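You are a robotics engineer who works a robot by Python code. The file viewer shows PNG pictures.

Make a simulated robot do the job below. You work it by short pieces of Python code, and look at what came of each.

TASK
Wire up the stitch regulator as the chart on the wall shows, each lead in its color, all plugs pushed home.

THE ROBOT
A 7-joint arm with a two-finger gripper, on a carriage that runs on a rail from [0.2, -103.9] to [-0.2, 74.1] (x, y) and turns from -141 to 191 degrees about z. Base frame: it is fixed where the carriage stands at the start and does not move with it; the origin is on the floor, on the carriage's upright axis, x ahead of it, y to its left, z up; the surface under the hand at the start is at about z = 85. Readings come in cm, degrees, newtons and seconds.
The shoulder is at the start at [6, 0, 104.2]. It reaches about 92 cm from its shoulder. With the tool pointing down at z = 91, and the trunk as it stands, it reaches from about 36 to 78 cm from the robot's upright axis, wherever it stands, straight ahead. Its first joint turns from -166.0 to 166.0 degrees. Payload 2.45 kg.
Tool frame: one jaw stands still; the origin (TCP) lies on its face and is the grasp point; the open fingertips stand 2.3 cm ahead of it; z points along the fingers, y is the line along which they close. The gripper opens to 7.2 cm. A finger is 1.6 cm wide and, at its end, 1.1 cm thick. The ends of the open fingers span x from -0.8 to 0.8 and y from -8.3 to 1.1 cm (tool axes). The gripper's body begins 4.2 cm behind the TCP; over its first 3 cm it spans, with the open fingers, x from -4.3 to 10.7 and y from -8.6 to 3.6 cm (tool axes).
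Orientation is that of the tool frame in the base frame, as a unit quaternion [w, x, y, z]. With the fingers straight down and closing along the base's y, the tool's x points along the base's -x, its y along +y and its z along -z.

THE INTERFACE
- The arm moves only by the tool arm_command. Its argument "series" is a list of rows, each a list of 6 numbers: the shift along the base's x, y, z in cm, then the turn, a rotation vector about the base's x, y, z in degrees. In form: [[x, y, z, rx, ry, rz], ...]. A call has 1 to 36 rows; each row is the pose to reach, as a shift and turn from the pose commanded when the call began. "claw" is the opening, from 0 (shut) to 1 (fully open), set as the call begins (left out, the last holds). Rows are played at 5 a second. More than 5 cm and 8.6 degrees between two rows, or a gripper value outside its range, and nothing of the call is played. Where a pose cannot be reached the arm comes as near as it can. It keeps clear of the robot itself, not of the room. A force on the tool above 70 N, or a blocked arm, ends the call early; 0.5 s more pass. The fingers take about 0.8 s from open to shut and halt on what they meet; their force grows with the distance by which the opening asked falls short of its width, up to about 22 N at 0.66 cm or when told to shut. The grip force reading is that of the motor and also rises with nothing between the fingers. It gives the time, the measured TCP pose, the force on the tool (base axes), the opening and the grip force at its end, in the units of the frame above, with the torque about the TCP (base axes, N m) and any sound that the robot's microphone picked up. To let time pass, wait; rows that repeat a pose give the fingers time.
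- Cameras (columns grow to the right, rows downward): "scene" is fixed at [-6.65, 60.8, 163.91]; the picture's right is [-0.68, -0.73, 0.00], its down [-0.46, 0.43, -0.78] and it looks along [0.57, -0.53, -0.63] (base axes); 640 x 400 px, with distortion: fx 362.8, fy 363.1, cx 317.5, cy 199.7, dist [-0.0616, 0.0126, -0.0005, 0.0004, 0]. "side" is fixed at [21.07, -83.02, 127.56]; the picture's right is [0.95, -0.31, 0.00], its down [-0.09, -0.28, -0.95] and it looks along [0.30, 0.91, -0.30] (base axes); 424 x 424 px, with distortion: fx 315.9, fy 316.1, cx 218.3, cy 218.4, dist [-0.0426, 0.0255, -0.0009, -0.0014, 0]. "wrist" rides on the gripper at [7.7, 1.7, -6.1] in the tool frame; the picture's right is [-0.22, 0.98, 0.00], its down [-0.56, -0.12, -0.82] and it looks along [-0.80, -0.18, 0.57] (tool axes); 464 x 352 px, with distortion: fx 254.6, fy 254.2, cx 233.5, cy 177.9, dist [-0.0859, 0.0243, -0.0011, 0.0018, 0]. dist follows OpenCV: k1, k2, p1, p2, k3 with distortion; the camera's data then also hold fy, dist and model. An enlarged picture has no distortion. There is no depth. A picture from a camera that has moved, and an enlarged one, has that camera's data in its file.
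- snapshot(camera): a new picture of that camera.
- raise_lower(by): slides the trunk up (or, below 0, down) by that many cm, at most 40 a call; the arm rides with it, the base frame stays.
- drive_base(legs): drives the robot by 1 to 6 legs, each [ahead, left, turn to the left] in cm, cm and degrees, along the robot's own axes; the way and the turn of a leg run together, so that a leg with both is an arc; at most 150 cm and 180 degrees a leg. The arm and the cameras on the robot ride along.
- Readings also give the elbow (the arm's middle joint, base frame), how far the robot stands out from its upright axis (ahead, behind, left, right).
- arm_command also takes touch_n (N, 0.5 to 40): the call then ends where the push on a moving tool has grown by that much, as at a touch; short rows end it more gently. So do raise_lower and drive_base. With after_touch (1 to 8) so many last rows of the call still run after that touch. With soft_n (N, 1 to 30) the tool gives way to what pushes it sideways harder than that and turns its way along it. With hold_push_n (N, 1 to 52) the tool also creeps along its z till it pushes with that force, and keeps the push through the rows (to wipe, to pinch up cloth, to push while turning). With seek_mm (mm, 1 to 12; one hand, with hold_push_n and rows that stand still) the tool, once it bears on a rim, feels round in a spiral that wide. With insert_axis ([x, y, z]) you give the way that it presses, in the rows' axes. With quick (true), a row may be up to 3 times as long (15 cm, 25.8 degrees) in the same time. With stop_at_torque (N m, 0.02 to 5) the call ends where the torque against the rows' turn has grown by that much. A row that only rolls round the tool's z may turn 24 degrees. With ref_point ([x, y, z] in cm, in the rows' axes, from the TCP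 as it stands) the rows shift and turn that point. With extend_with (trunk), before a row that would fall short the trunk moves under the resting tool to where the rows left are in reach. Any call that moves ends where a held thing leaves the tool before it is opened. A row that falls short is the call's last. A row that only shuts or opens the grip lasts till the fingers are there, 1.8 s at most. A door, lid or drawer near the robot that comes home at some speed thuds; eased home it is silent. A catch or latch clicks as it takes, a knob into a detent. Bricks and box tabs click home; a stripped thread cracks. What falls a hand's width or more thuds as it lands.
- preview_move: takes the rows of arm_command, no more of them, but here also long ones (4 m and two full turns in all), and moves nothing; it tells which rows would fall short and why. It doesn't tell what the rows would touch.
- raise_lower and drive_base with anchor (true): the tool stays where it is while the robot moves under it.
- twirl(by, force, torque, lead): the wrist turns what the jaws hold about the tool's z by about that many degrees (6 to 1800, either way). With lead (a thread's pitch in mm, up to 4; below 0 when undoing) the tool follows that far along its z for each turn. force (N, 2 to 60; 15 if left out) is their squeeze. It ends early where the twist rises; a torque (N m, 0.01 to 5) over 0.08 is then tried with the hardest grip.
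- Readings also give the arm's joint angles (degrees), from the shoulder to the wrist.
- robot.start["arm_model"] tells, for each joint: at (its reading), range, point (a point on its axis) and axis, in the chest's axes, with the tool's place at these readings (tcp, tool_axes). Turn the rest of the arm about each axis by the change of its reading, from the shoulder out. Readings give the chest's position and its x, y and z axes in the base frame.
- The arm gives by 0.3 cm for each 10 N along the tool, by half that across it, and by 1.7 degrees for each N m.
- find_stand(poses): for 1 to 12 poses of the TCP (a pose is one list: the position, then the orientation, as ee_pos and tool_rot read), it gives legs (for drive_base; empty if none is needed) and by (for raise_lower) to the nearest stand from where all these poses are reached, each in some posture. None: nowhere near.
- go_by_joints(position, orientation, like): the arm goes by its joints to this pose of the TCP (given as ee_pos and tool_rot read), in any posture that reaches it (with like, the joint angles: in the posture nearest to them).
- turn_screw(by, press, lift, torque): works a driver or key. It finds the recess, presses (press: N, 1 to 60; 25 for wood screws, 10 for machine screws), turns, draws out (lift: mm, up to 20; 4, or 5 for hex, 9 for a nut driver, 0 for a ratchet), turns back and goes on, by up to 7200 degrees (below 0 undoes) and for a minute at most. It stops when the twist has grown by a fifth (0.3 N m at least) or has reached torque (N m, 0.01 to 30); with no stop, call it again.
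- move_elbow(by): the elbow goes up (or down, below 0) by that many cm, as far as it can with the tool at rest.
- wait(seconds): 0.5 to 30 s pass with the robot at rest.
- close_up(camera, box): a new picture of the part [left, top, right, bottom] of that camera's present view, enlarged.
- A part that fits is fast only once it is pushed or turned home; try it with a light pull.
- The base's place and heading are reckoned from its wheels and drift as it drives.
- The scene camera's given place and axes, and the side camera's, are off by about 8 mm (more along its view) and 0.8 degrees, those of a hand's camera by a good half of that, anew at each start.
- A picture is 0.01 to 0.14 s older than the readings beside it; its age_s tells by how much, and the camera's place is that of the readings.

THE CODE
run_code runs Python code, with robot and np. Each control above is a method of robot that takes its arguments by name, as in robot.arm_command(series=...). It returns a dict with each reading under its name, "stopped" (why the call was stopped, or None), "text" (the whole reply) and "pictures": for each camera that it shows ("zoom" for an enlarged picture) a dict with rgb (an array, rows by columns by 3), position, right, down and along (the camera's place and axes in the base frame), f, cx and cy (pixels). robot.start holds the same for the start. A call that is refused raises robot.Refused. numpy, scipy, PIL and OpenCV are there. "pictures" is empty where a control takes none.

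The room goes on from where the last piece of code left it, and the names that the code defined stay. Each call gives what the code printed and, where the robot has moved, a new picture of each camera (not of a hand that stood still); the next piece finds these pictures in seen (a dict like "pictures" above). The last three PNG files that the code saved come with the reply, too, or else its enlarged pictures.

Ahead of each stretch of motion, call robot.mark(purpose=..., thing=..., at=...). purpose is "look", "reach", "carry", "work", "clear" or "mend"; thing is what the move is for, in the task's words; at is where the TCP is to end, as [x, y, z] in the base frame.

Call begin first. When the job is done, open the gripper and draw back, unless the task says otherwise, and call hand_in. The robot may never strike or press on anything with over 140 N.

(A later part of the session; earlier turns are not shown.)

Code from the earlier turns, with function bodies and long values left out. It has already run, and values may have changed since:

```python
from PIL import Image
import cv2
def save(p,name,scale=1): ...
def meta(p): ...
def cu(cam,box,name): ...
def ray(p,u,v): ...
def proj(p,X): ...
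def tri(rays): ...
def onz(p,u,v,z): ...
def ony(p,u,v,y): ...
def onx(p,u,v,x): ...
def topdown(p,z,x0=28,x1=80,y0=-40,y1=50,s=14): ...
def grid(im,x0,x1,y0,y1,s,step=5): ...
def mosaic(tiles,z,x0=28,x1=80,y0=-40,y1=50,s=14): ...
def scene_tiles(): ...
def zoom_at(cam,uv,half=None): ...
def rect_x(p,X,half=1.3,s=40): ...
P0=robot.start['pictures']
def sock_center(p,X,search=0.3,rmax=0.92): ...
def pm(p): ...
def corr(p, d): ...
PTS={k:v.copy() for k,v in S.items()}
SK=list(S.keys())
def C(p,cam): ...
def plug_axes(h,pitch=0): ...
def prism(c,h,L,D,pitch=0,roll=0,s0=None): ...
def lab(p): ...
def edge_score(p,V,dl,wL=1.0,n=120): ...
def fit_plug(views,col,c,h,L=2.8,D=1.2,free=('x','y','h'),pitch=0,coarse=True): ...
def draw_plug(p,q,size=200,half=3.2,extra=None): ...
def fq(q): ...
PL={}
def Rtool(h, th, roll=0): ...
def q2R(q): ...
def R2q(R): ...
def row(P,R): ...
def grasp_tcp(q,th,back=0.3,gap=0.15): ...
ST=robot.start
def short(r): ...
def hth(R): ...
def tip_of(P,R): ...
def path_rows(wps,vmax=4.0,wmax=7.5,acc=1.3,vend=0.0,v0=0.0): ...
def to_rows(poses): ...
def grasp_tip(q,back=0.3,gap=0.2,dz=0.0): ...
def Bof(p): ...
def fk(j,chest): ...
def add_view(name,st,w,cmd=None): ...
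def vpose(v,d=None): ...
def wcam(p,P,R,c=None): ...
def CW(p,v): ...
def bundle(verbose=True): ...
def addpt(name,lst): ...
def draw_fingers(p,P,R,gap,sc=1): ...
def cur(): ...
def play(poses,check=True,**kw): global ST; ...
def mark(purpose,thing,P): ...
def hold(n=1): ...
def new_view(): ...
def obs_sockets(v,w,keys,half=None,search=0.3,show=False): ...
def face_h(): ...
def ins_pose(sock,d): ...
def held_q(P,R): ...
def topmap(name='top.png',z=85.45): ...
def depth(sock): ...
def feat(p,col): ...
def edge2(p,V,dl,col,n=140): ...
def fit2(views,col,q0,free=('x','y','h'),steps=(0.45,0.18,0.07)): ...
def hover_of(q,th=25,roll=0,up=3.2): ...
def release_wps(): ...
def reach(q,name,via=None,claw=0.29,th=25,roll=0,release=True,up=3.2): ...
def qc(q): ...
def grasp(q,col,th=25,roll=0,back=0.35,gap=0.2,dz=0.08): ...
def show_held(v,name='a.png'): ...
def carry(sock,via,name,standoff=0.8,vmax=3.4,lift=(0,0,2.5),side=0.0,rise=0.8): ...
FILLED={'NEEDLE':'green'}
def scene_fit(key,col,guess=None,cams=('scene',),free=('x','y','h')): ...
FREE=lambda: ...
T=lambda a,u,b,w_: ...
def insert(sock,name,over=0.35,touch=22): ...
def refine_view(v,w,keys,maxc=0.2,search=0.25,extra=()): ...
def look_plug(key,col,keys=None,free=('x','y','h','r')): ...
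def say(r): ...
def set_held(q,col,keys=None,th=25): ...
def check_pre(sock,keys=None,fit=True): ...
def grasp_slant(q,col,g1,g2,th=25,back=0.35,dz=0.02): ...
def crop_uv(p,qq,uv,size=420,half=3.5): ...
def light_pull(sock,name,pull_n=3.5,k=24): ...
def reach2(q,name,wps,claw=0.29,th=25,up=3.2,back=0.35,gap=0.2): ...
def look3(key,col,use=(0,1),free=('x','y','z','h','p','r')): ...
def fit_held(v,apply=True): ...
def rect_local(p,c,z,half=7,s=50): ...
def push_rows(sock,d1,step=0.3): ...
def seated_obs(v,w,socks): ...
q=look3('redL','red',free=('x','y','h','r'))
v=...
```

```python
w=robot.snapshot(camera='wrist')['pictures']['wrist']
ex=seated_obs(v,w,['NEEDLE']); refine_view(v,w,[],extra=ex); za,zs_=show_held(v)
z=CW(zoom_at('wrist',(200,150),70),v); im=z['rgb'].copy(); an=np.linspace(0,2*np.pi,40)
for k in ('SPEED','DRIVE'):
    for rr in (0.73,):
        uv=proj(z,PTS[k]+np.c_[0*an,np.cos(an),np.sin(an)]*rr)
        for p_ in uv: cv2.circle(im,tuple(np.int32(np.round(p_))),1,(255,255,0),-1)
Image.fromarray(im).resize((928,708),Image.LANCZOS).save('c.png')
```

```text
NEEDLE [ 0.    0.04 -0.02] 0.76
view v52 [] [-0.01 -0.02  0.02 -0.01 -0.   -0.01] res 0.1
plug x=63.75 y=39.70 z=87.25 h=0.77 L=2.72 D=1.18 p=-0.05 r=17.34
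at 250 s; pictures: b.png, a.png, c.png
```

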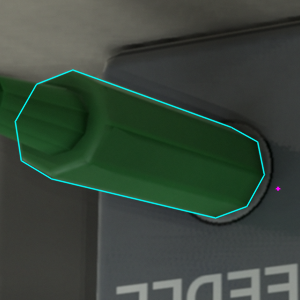

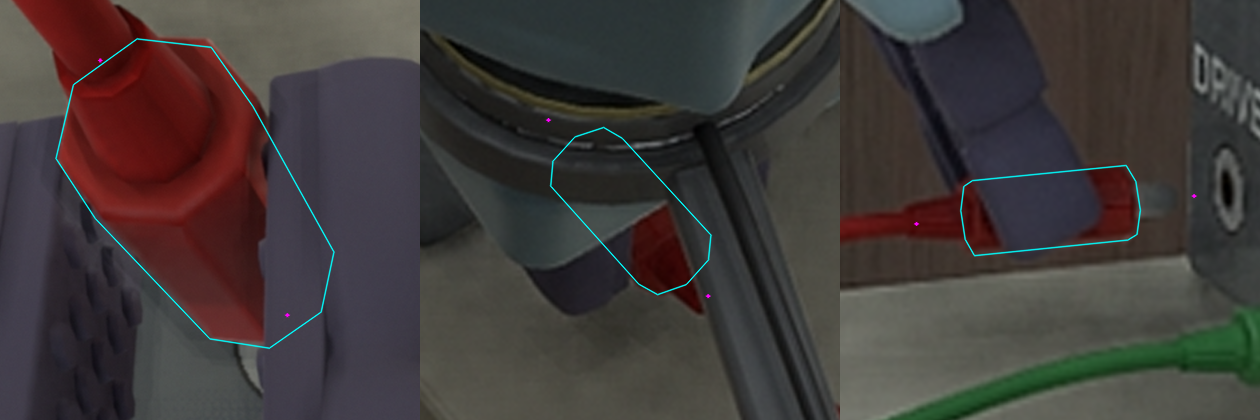

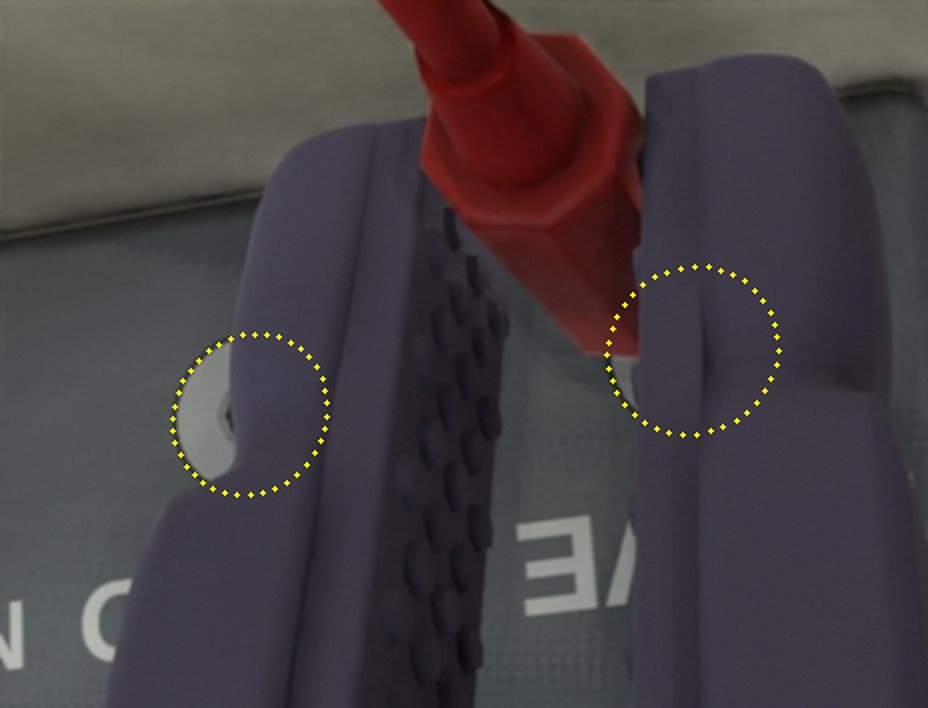

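```python
ok=insert('DRIVE','red lead plug in MOTOR UNIT: DRIVE')
if ok and ST['mean force'][0]>1:
    q=scene_fit('yellowL','yellow',cams=('scene',))
    r=reach(PL['yellowL'],'yellow lead plug',via=[((53,38,95),(22,25,0)),((39,35,94),(75,25,0))])
    q=look_plug('yellowL','yellow',keys=[])
```

```text
clock: 252.6 | ee_pos: [64.46, 40.38, 89.17] | wrist_force: [-10.4, -2.0, 1.0] | mean force: [-9.92, -1.86, 0.81] | wrist_torque: [-0.03, 0.11, -0.1] | finger_gap: 1.15 | grasp_force: 21.8 | joint angles: [-44.7, 59.6, -12.9, 67.1, -18.4, 41.1, 35.3] | elbow: [32.74, 25.41, 121.44] | heard: snap
clock: 253.5 | ee_pos: [64.44, 40.36, 89.14] | wrist_force: [2.7, 1.2, -2.0] | mean force: [2.88, 1.02, -1.91] | wrist_torque: [0.02, 0.04, 0.09] | finger_gap: 1.15 | grasp_force: 21.7 | joint angles: [-45.0, 59.2, -13.1, 68.1, -18.4, 39.8, 35.8] | elbow: [32.7, 25.29, 121.89]
yellowL L=2.72 D=1.19 p=0.00 r=0.00 z=85.74 x=32.97 y=38.17 h=90.23 score=0.65
20 rows
clock: 258.4 | ee_pos: [32.19, 35.61, 90.71] | wrist_force: [0.5, 0.1, 0.3] | wrist_torque: [0.03, -0.03, -0.01] | finger_gap: 2.08 | grasp_force: 0.0 | joint angles: [-21.8, 35.5, 31.3, 130.2, -30.8, 0.2, -14.4] | elbow: [29.78, 11.63, 135.17]
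fixed L=2.72 D=1.19 p=0.00 r=0.00 z=85.74 x=32.97 y=38.17 h=90.23 score=0.65
wrist L=2.72 D=1.19 p=0.00 r=21.93 z=85.74 x=32.95 y=38.11 h=90.18 score=0.83
view v53 [] [ 0.01  0.01  0.02  0.   -0.   -0.  ] res 0.2
at 258 s; pictures: scene, wrist, side, b.png, a.png
```

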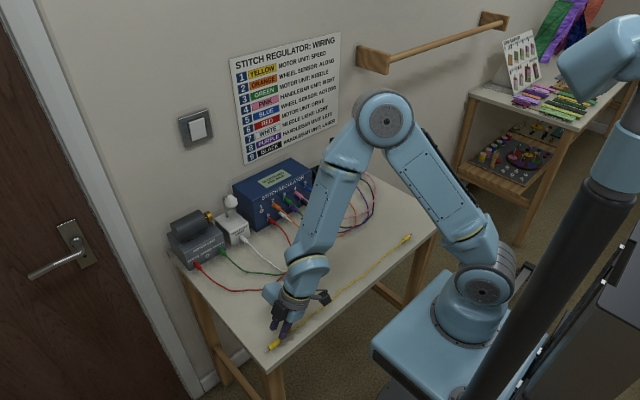

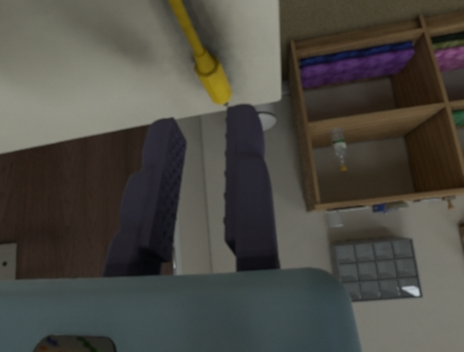

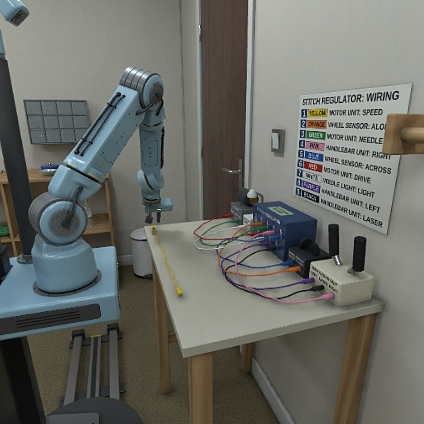

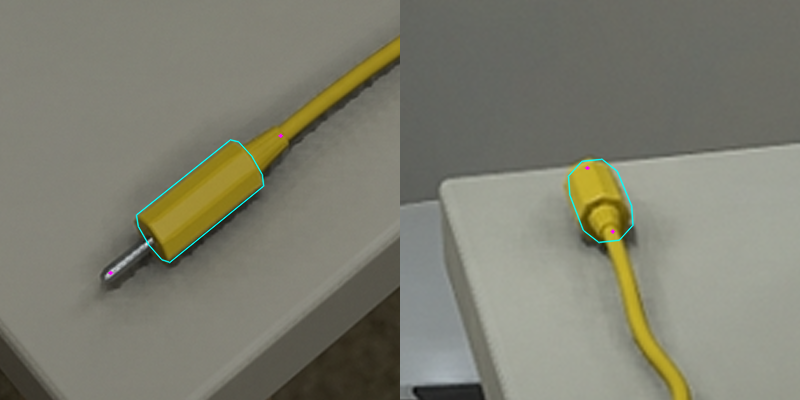

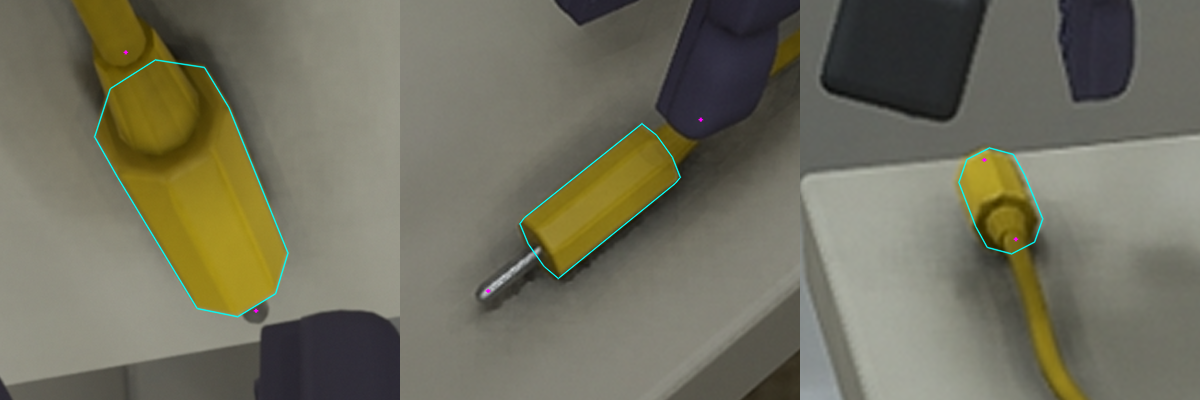

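```python
r=grasp(q,'yellow',dz=0.0)
if not r['stopped'] and 0.95<r['finger_gap']<1.3:
    set_held(q,'yellow',keys=[])
    r=carry('SPEED',[((44,36,95),50),((55,36.3,93.5),6)],'yellow lead plug to MOTOR UNIT: SPEED',lift=(0.6,-0.2,2.5),side=0.0,rise=1.0)
    v,za,zs_=check_pre('SPEED'); w=robot.snapshot(camera='wrist')['pictures']['wrist']
    ex=seated_obs(v,w,['DRIVE','NEEDLE']); refine_view(v,w,[],extra=ex); za,zs_=show_held(v); topmap()
```

```text
clock: 260.3 | ee_pos: [32.21, 36.89, 87.49] | wrist_force: [-0.3, -0.1, -0.2] | wrist_torque: [-0.01, 0.0, -0.02] | finger_gap: 2.08 | grasp_force: 0.1 | joint angles: [-28.8, 39.3, 24.2, 128.7, -28.4, -5.1, -13.1] | elbow: [30.32, 15.11, 133.44]
clock: 261.1 | ee_pos: [32.21, 36.89, 87.49] | wrist_force: [-0.2, 0.3, 0.4] | mean force: [-0.02, 0.08, 0.18] | wrist_torque: [0.04, -0.01, -0.01] | finger_gap: 1.15 | grasp_force: 22.3 | joint angles: [-28.8, 39.3, 24.2, 128.7, -28.4, -5.1, -13.1] | elbow: [30.32, 15.11, 133.44]
in-hand shift (left, up, pitch, yaw, roll) [-0.03  0.    1.68 -0.08  6.72] -0.344 -0.483
held [-0.39 -0.56  2.18] [-0.91 -0.    0.42]
plug x=32.68 y=38.17 z=85.76 h=89.88 L=2.72 D=1.18 p=0.00 r=28.65
19 rows
clock: 265.3 | ee_pos: [62.44, 36.26, 88.99] | wrist_force: [-0.2, 0.4, -0.4] | wrist_torque: [0.0, 0.03, -0.01] | finger_gap: 1.15 | grasp_force: 21.9 | joint angles: [-45.9, 54.3, -16.0, 81.0, -12.7, 30.0, 34.7] | elbow: [31.46, 24.48, 124.82]
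in-hand shift (left, up, pitch, yaw, roll) [-0.02 -0.05  1.93 -0.12  1.04] -0.373 -0.494
plug x=63.59 y=35.78 z=87.22 h=0.53 L=2.72 D=1.18 p=-0.13 r=29.69
socket [66.95 35.85 87.27]
DRIVE [ 0.   -0.05  0.03] 0.84
NEEDLE [ 0.   -0.01  0.03] 0.49
view v55 [] [-0.03  0.03 -0.02  0.    0.    0.  ] res 0.4
plug x=63.57 y=35.81 z=87.20 h=0.54 L=2.72 D=1.18 p=-0.13 r=29.69
at 265 s; pictures: scene, wrist, side, b.png, a.png, top.png
```

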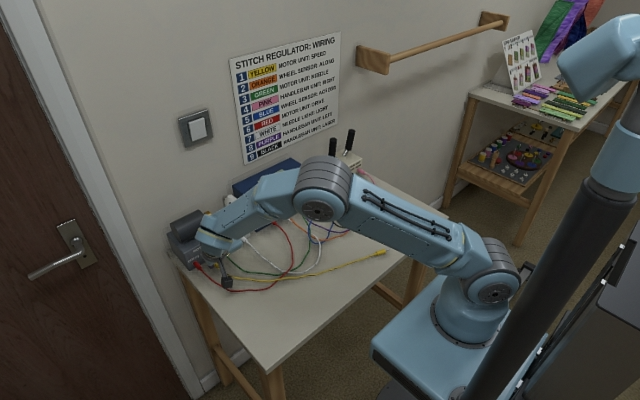

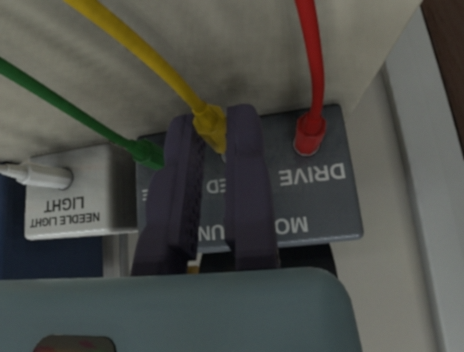

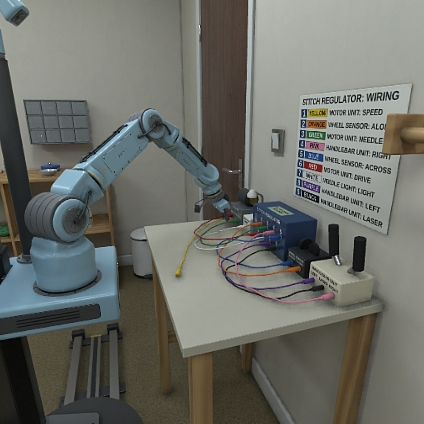

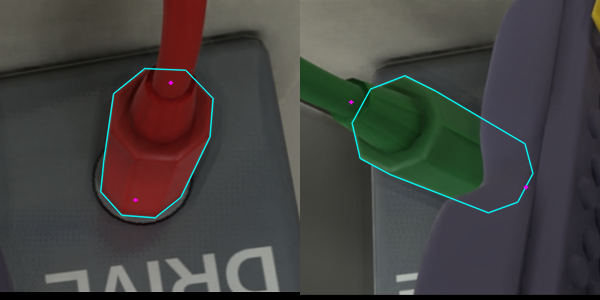

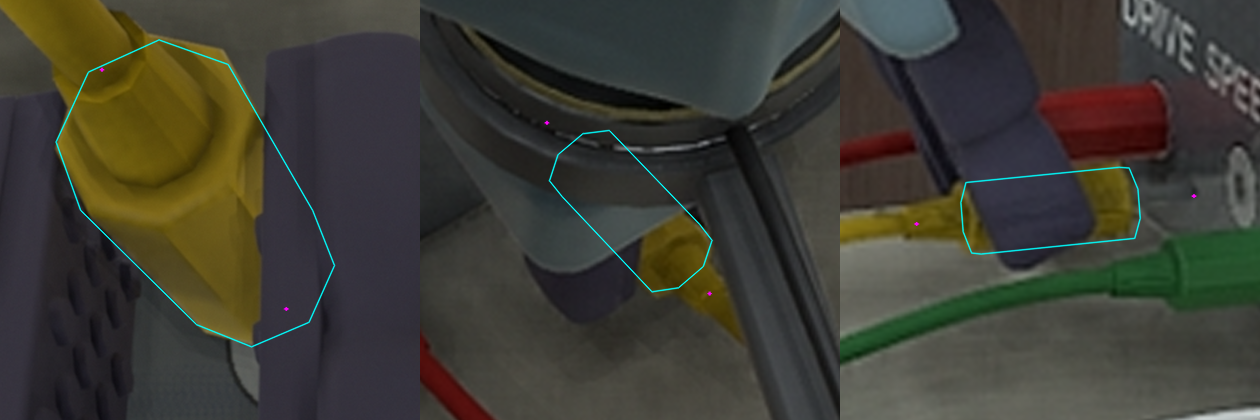

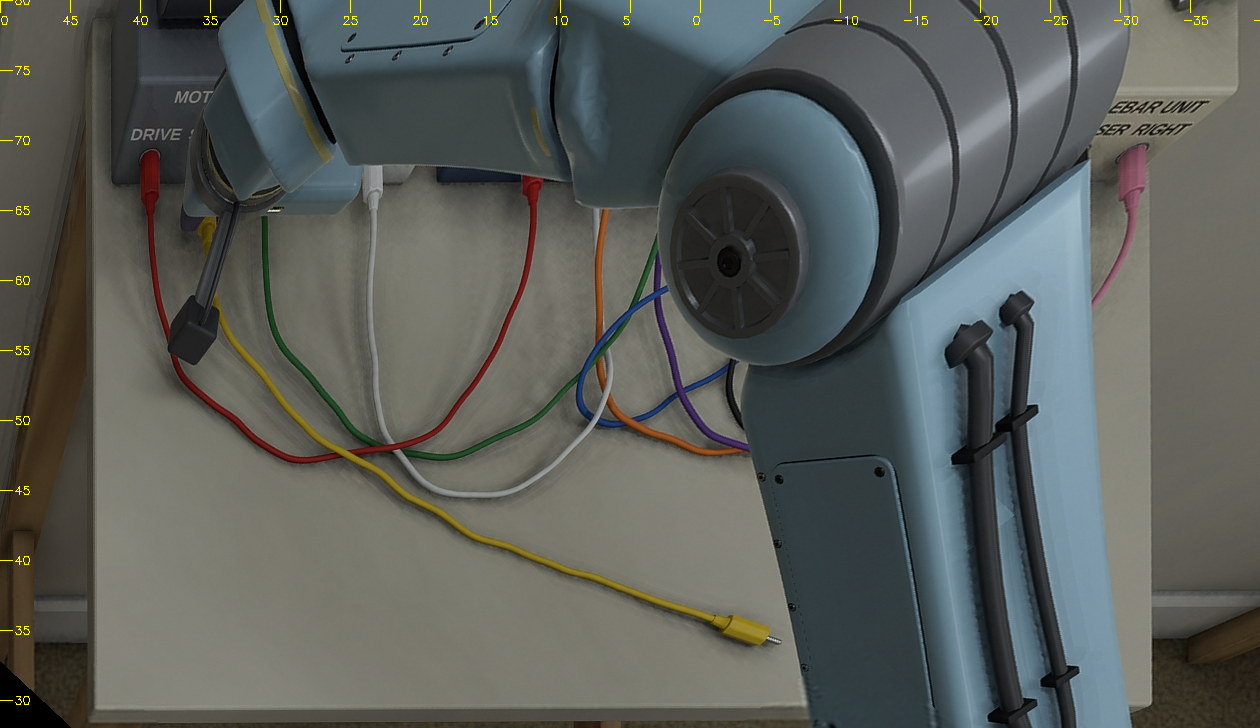

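```python
ok=insert('SPEED','yellow lead plug in MOTOR UNIT: SPEED')
topmap()
q=scene_fit('yellowR','yellow',(35.4,-1.6,-108),cams=('scene','side'))
for th in (25,15):
    g=grasp_tip(q,0.35,0.2,0); o=(q['h'],th,0); Rg=Rtool(*o)
    poses=path_rows(release_wps()+[(np.array((52,24,96.)),(-25,25,0)),(np.array((42,8,95.)),(-90,th,0)),(g-Rg[:,2]*5.5,o),(g,o)])
    print(th,len(poses),robot.preview_move(series=to_rows(poses))['text'])
```

```text
clock: 267.6 | ee_pos: [64.38, 36.32, 89.03] | wrist_force: [-8.5, -3.3, 0.4] | mean force: [-8.76, -3.67, 0.53] | wrist_torque: [-0.07, 0.16, -0.19] | finger_gap: 1.15 | grasp_force: 22.6 | joint angles: [-43.8, 56.4, -15.2, 75.7, -13.0, 33.7, 32.6] | elbow: [32.46, 24.29, 123.66] | heard: snap
clock: 268.5 | ee_pos: [64.36, 36.28, 89.0] | wrist_force: [5.6, -1.5, -1.4] | mean force: [4.97, -0.33, -1.99] | wrist_torque: [0.02, -0.02, 0.02] | finger_gap: 1.15 | grasp_force: 21.8 | joint angles: [-44.1, 56.1, -15.4, 76.6, -12.9, 32.3, 33.0] | elbow: [32.22, 24.04, 123.72]
yellowR L=2.72 D=1.19 p=0.00 r=0.00 z=85.74 x=35.25 y=-1.65 h=-110.50 score=0.55
25 23 every row is in reach
15 23 every row is in reach
at 269 s; pictures: scene, wrist, side, top.png, b.png
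```

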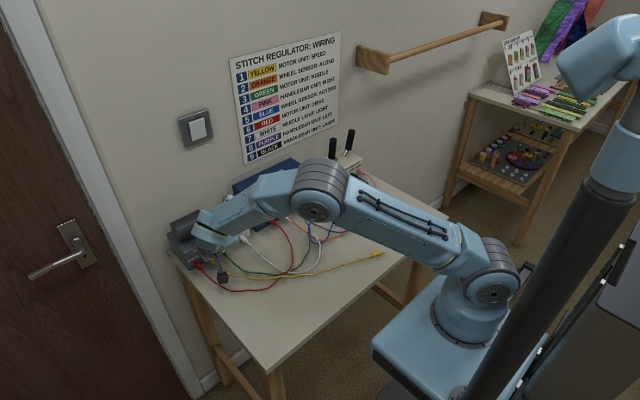

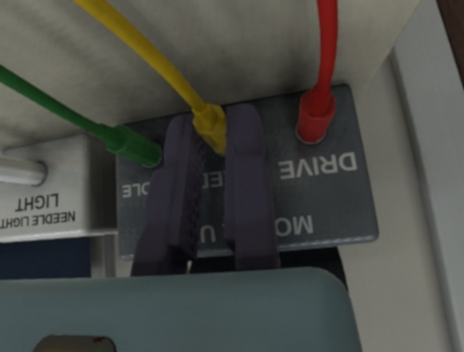

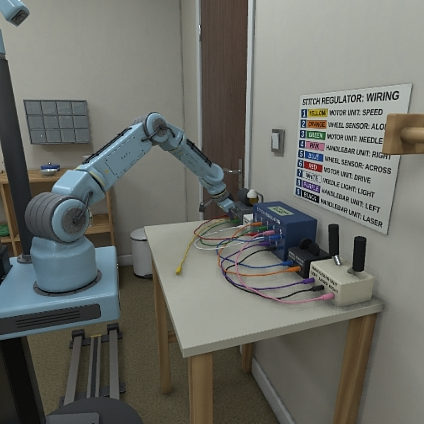

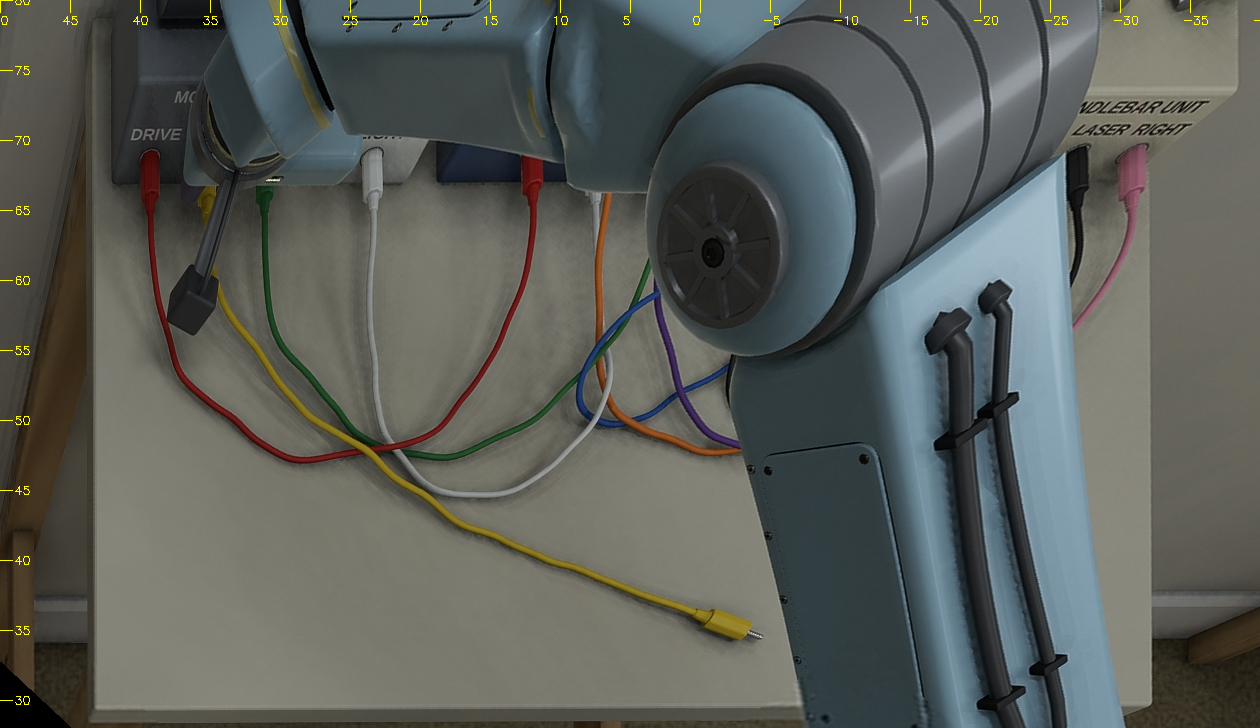

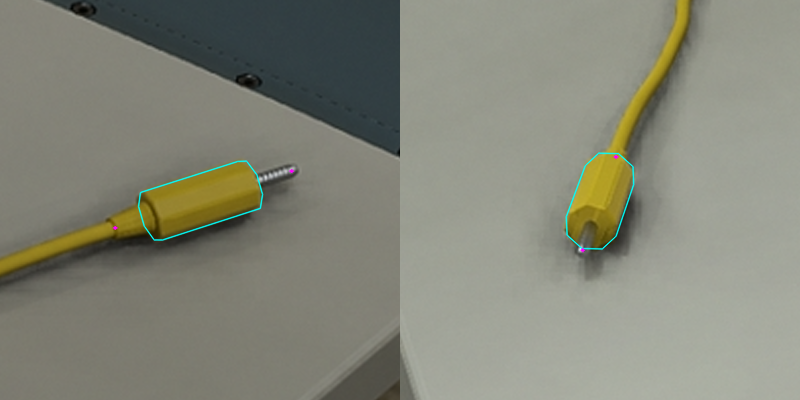

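```python
r=reach(PL['yellowR'],'yellow lead plug',via=[((52,24,96),(-25,25,0)),((42,8,95),(-90,25,0))],claw=0.28)
q=look_plug('yellowR','yellow',keys=[])
```

```text
23 rows
clock: 274.1 | ee_pos: [37.01, 0.56, 90.69] | wrist_force: [-0.6, 0.1, -0.3] | wrist_torque: [0.01, 0.01, -0.03] | finger_gap: 2.04 | grasp_force: 0.0 | joint angles: [-54.1, 41.5, -52.4, 137.2, 12.1, 33.1, 89.0] | elbow: [25.27, 21.27, 133.17]
fixed L=2.72 D=1.19 p=0.00 r=0.00 z=85.74 x=35.25 y=-1.65 h=-110.50 score=0.55
wrist L=2.72 D=1.19 p=0.00 r=-12.93 z=85.74 x=35.37 y=-1.63 h=-110.67 score=0.84
view v56 [] [-0.06  0.02  0.02  0.    0.01 -0.01] res 0.6
at 274 s; pictures: scene, wrist, side, a.png
```

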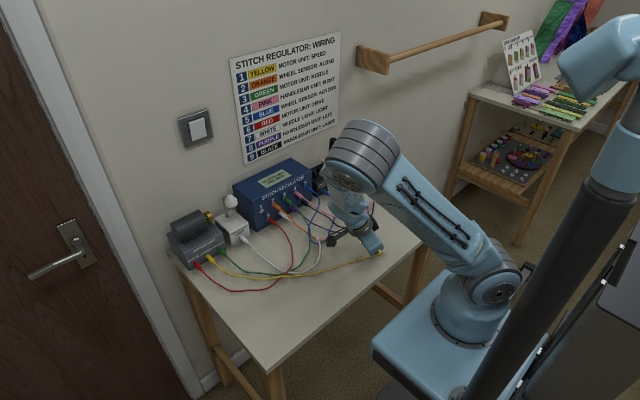

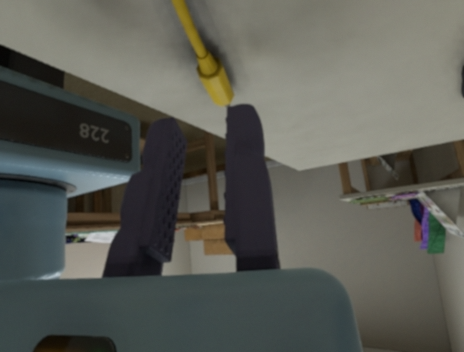

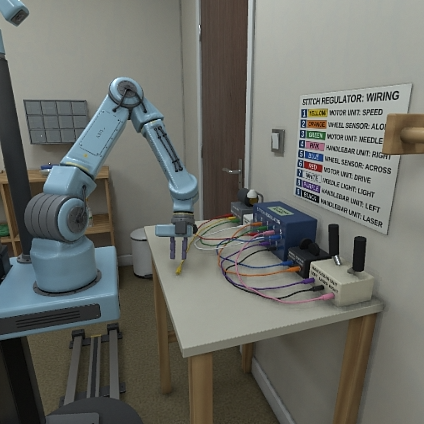

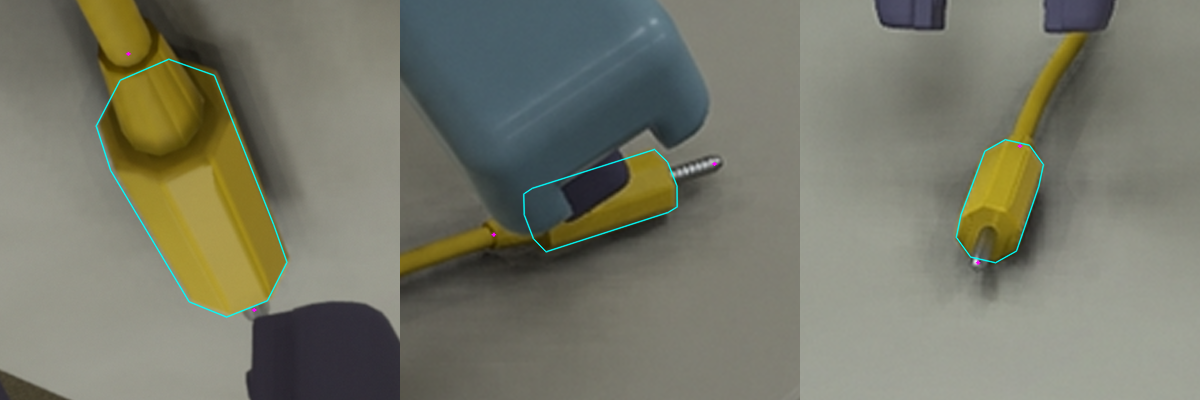

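```python
r=grasp(q,'yellow',dz=0.0)
if not r['stopped'] and 0.95<r['finger_gap']<1.3:
    set_held(q,'yellow',keys=[])
    r=carry('1',[((43,6,95),-72),((51,14,98),-15),((57,16.4,95.5),0)],'yellow lead plug to regulator socket 1',lift=(0.7,1.2,2.3),side=0.0,rise=0.6)
    v,za,zs_=check_pre('1'); w=robot.snapshot(camera='wrist')['pictures']['wrist']
    ex=seated_obs(v,w,['3','4','8','LIGHT']); refine_view(v,w,[],extra=ex); za,zs_=show_held(v); topmap()
```

```text
clock: 276.0 | ee_pos: [36.45, -0.84, 87.61] | wrist_force: [0.4, -0.4, -0.2] | wrist_torque: [0.0, -0.04, 0.02] | finger_gap: 2.04 | grasp_force: 0.0 | joint angles: [-48.5, 44.6, -46.9, 138.8, 17.9, 25.3, 88.4] | elbow: [28.01, 21.06, 131.11]
clock: 277.0 | ee_pos: [36.44, -0.82, 87.62] | wrist_force: [0.3, -0.4, -0.4] | mean force: [-0.03, 0.54, 0.17] | wrist_torque: [-0.01, 0.03, -0.02] | finger_gap: 1.16 | grasp_force: 22.6 | joint angles: [-48.5, 44.6, -46.9, 138.8, 17.9, 25.4, 88.4] | elbow: [28.01, 21.06, 131.11]
in-hand shift (left, up, pitch, yaw, roll) [-0.04 -0.06  0.44 -0.59 -2.82] -0.432 -0.513
held [-0.3  -0.56  2.25] [-0.91  0.    0.42]
plug x=35.48 y=-1.73 z=85.72 h=-110.79 L=2.72 D=1.18 p=0.00 r=-15.75
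22 rows
clock: 281.8 | ee_pos: [62.24, 16.48, 94.4] | wrist_force: [-0.3, 0.3, -1.0] | wrist_torque: [0.0, 0.03, 0.03] | finger_gap: 1.16 | grasp_force: 21.8 | joint angles: [-25.6, 38.4, -9.8, 103.2, -12.6, 17.2, 22.1] | elbow: [31.93, 11.71, 133.74]
in-hand shift (left, up, pitch, yaw, roll) [-0.02 -0.04  1.53  0.06  4.55] -0.373 -0.495
plug x=63.48 y=15.91 z=92.57 h=0.35 L=2.72 D=1.18 p=0.28 r=-11.20
socket [67.05 15.86 92.58]
3 [ 0.   -0.26 -0.12] 0.75
4 [ 0.   -0.2  -0.08] 0.66
8 [ 0.   -0.22 -0.15] 0.47
LIGHT [ 0.   -0.09 -0.01] 0.31
view v58 [] [ 0.06  0.12  0.04 -0.11 -0.01  0.1 ] res 1.6
plug x=63.54 y=16.03 z=92.60 h=0.45 L=2.72 D=1.18 p=0.29 r=-11.20
at 282 s; pictures: scene, wrist, side, b.png, a.png, top.png
```

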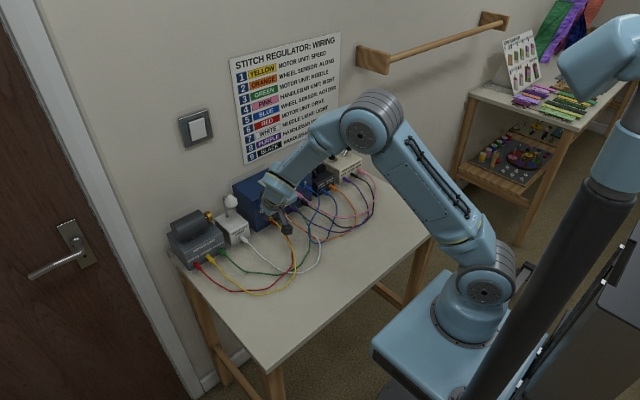

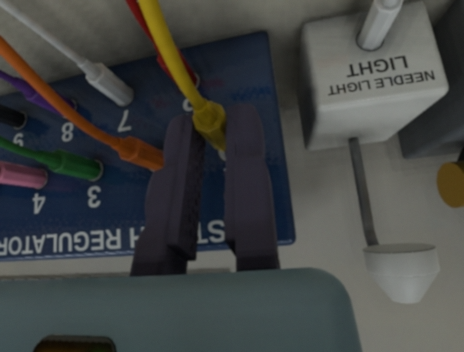

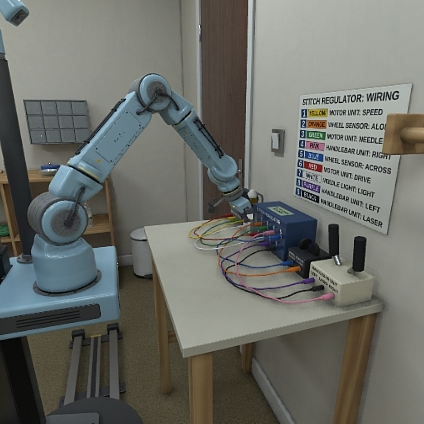

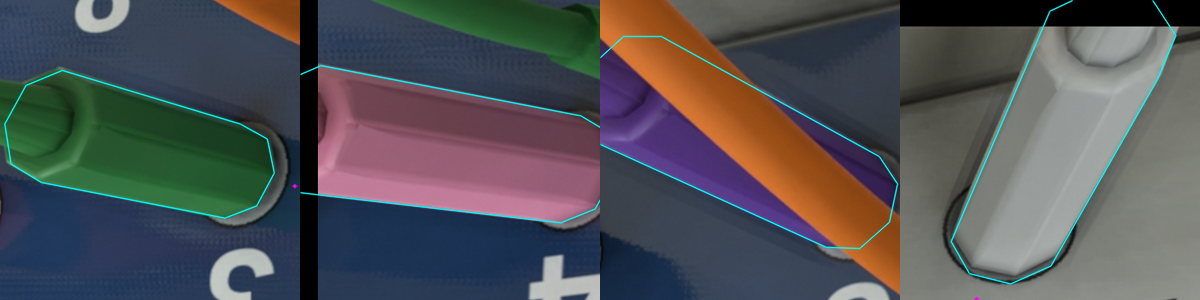

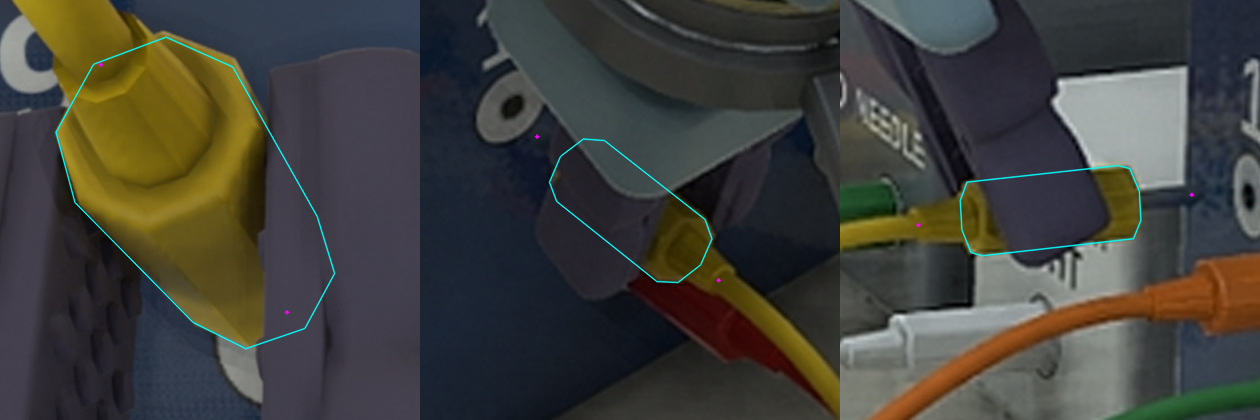

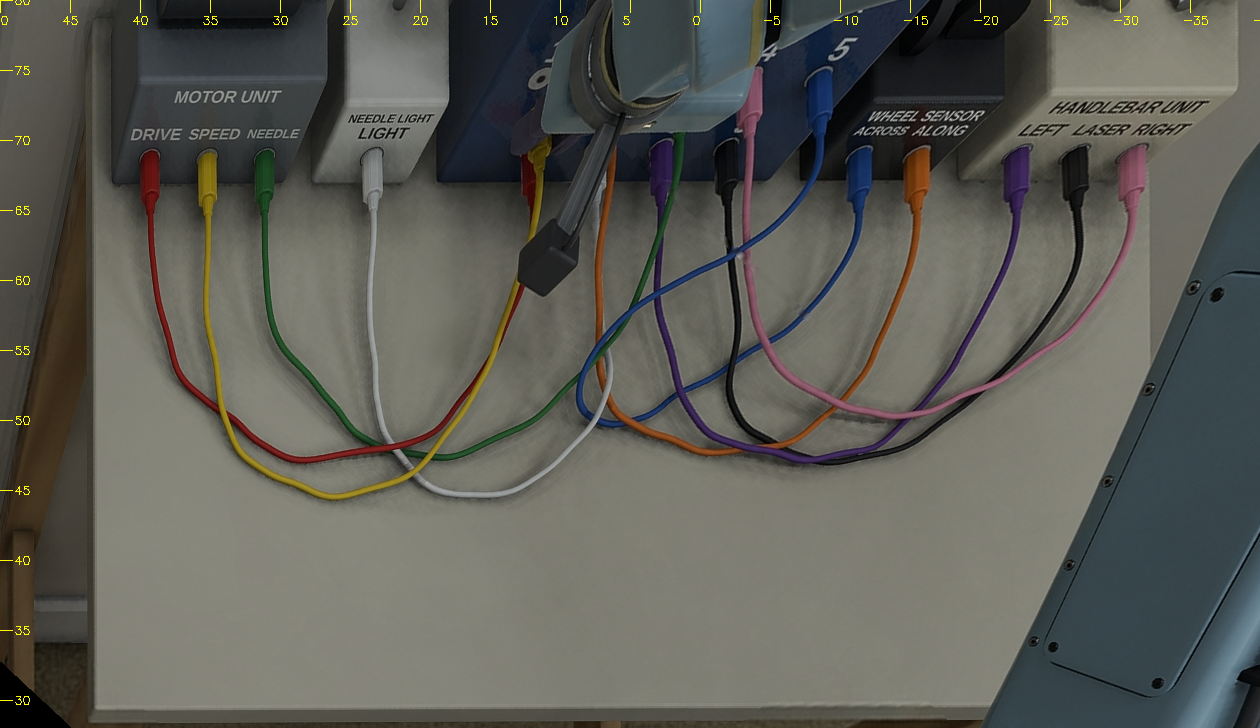

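```python
z=CW(zoom_at('wrist',(222,150),40),v); im=z['rgb'].copy(); an=np.linspace(0,2*np.pi,60)
uv=proj(z,PTS['1']+np.c_[0*an,np.cos(an),np.sin(an)]*0.73)
for p_ in uv: cv2.circle(im,tuple(np.int32(np.round(p_))),1,(255,0,0),-1)
Image.fromarray(im).resize((928,708),Image.LANCZOS).save('c.png')
```

```text
at 282 s; pictures: c.png
```

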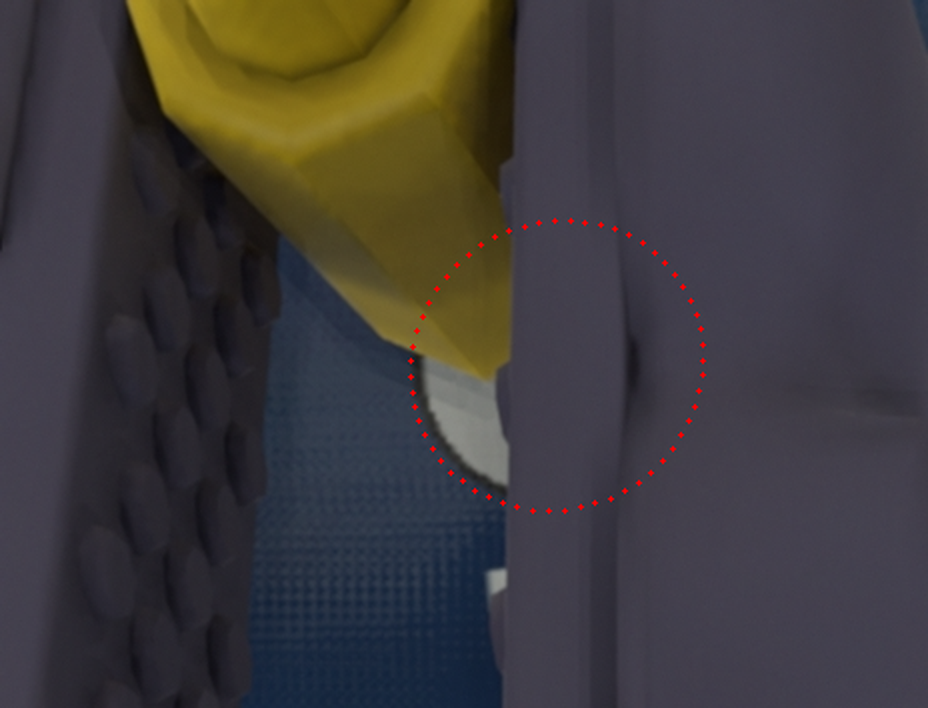

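```python
ok=insert('1','yellow lead plug in socket 1')
if ok and ST['mean force'][0]>1:
    poses=hold(1)+path_rows(release_wps()+[(np.array((50,8,107.)),(0,15,0)),(np.array((42,2,113.)),(0,5,0))])
    mark('clear','yellow lead plug',poses[-1][0]); r=play(poses,claw=0.4); say(r)
    topmap()
    save(robot.close_up(camera='scene',box=[165,140,385,300])['pictures']['zoom'],'a.png',2)
    save(robot.close_up(camera='side',box=[215,190,365,320])['pictures']['zoom'],'b.png',2)
```

```text
clock: 284.2 | ee_pos: [64.59, 16.3, 94.46] | wrist_force: [-8.6, 1.1, 2.7] | mean force: [-8.86, 0.95, 2.43] | wrist_torque: [-0.01, 0.08, 0.03] | finger_gap: 1.16 | grasp_force: 21.9 | joint angles: [-22.7, 40.5, -7.4, 98.2, -12.9, 20.9, 19.2] | elbow: [33.39, 10.9, 133.06] | heard: snap
clock: 285.1 | ee_pos: [64.57, 16.29, 94.43] | wrist_force: [5.2, 1.4, -0.6] | mean force: [5.07, 2.05, -0.85] | wrist_torque: [0.06, -0.07, 0.08] | finger_gap: 1.16 | grasp_force: 21.7 | joint angles: [-22.9, 40.2, -7.6, 98.9, -12.8, 19.7, 19.6] | elbow: [33.24, 10.57, 132.76]
clock: 288.9 | ee_pos: [41.93, 1.79, 114.88] | wrist_force: [1.0, 0.1, 0.1] | wrist_torque: [0.02, -0.04, -0.02] | finger_gap: 2.88 | grasp_force: 0.2 | joint angles: [-10.9, 0.1, -7.9, 117.8, -18.7, 67.0, -14.8] | elbow: [9.79, 0.2, 144.68]
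at 289 s; pictures: scene, wrist, side, top.png, a.png, b.png
```

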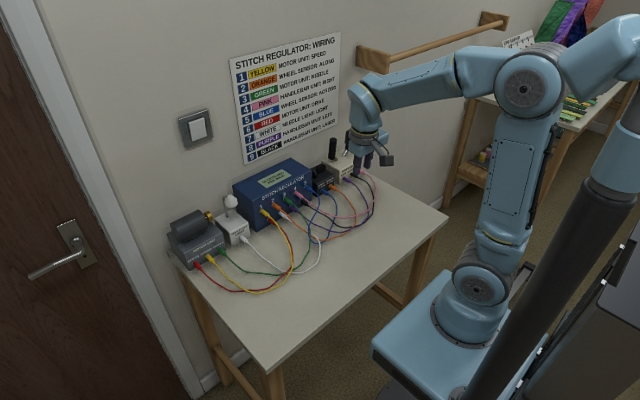

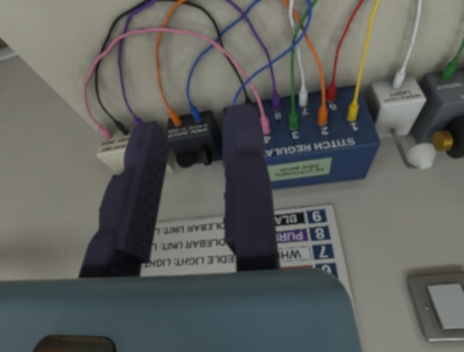

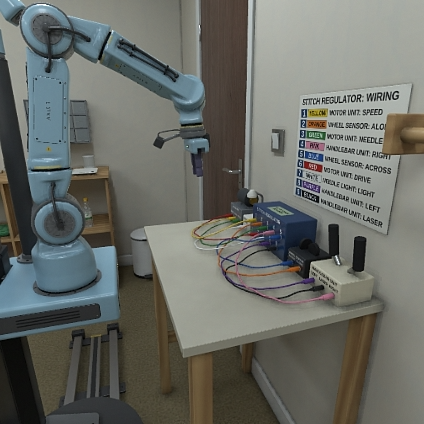

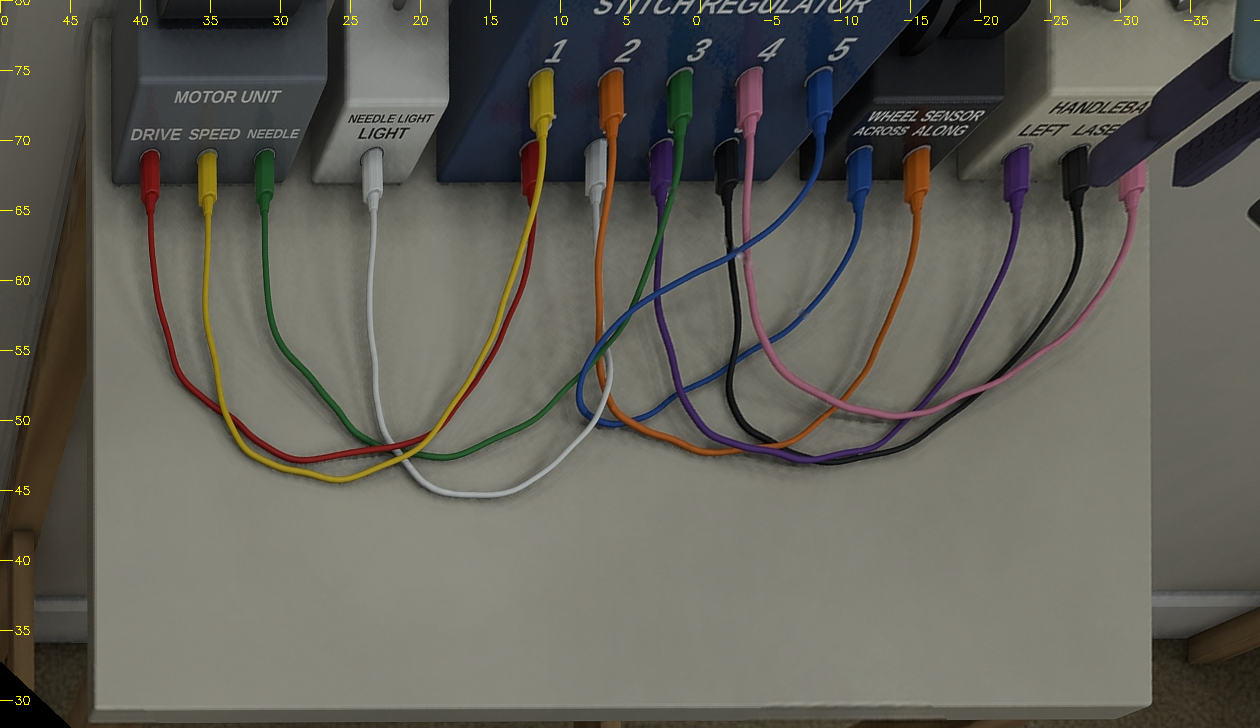

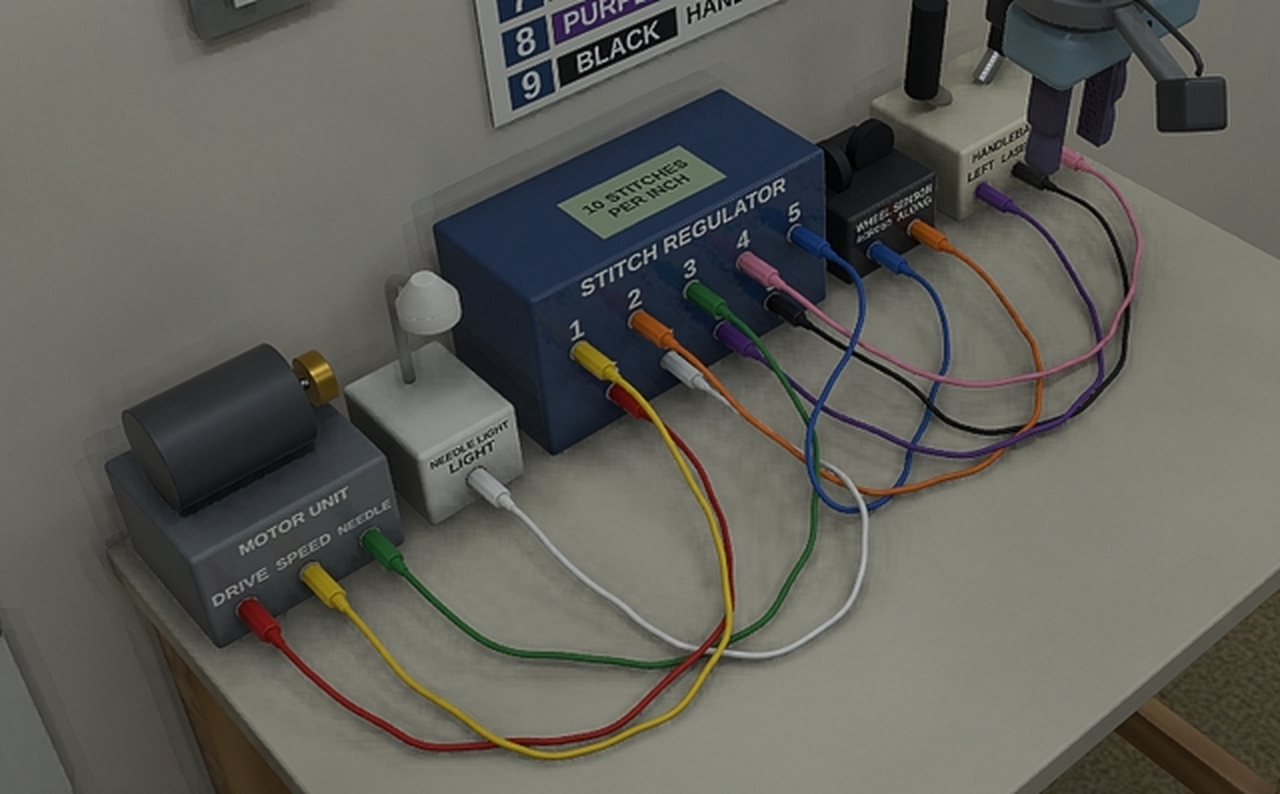

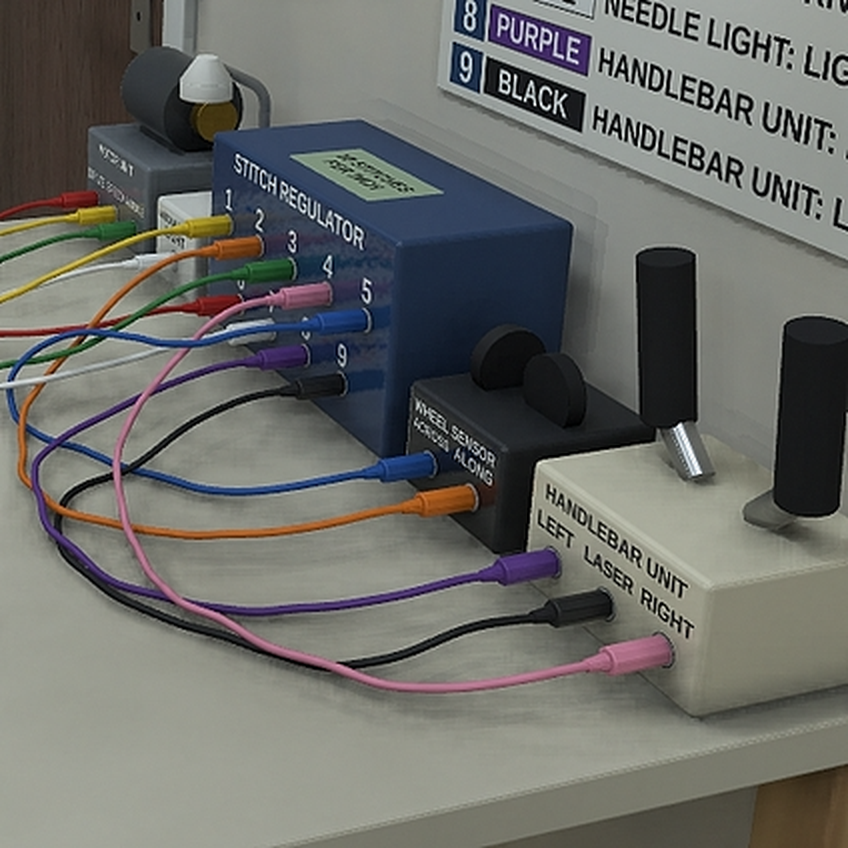

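```python
ims=[]; n=plug_axes(face_h())[0]
for k in SK:
    c=PTS[k]-n*1.36; z=C(zoom_at('side',proj(C(P0['side'],'side'),c)),'side')
    im=draw_plug(z,dict(x=c[0],y=c[1],z=c[2],h=face_h(),L=2.72,D=1.19,p=0,r=0),210,2.6); cv2.putText(im,k+' '+FILLED[k],(4,16),0,0.5,(255,255,0),1); ims.append(im)
Image.fromarray(np.vstack([np.hstack(ims[i:i+6]) for i in (0,6,12)])).save('a.png')
save(robot.close_up(camera='side',box=[285,80,420,240])['pictures']['zoom'],'b.png',2)
```

```text
at 289 s; pictures: a.png, b.png
```

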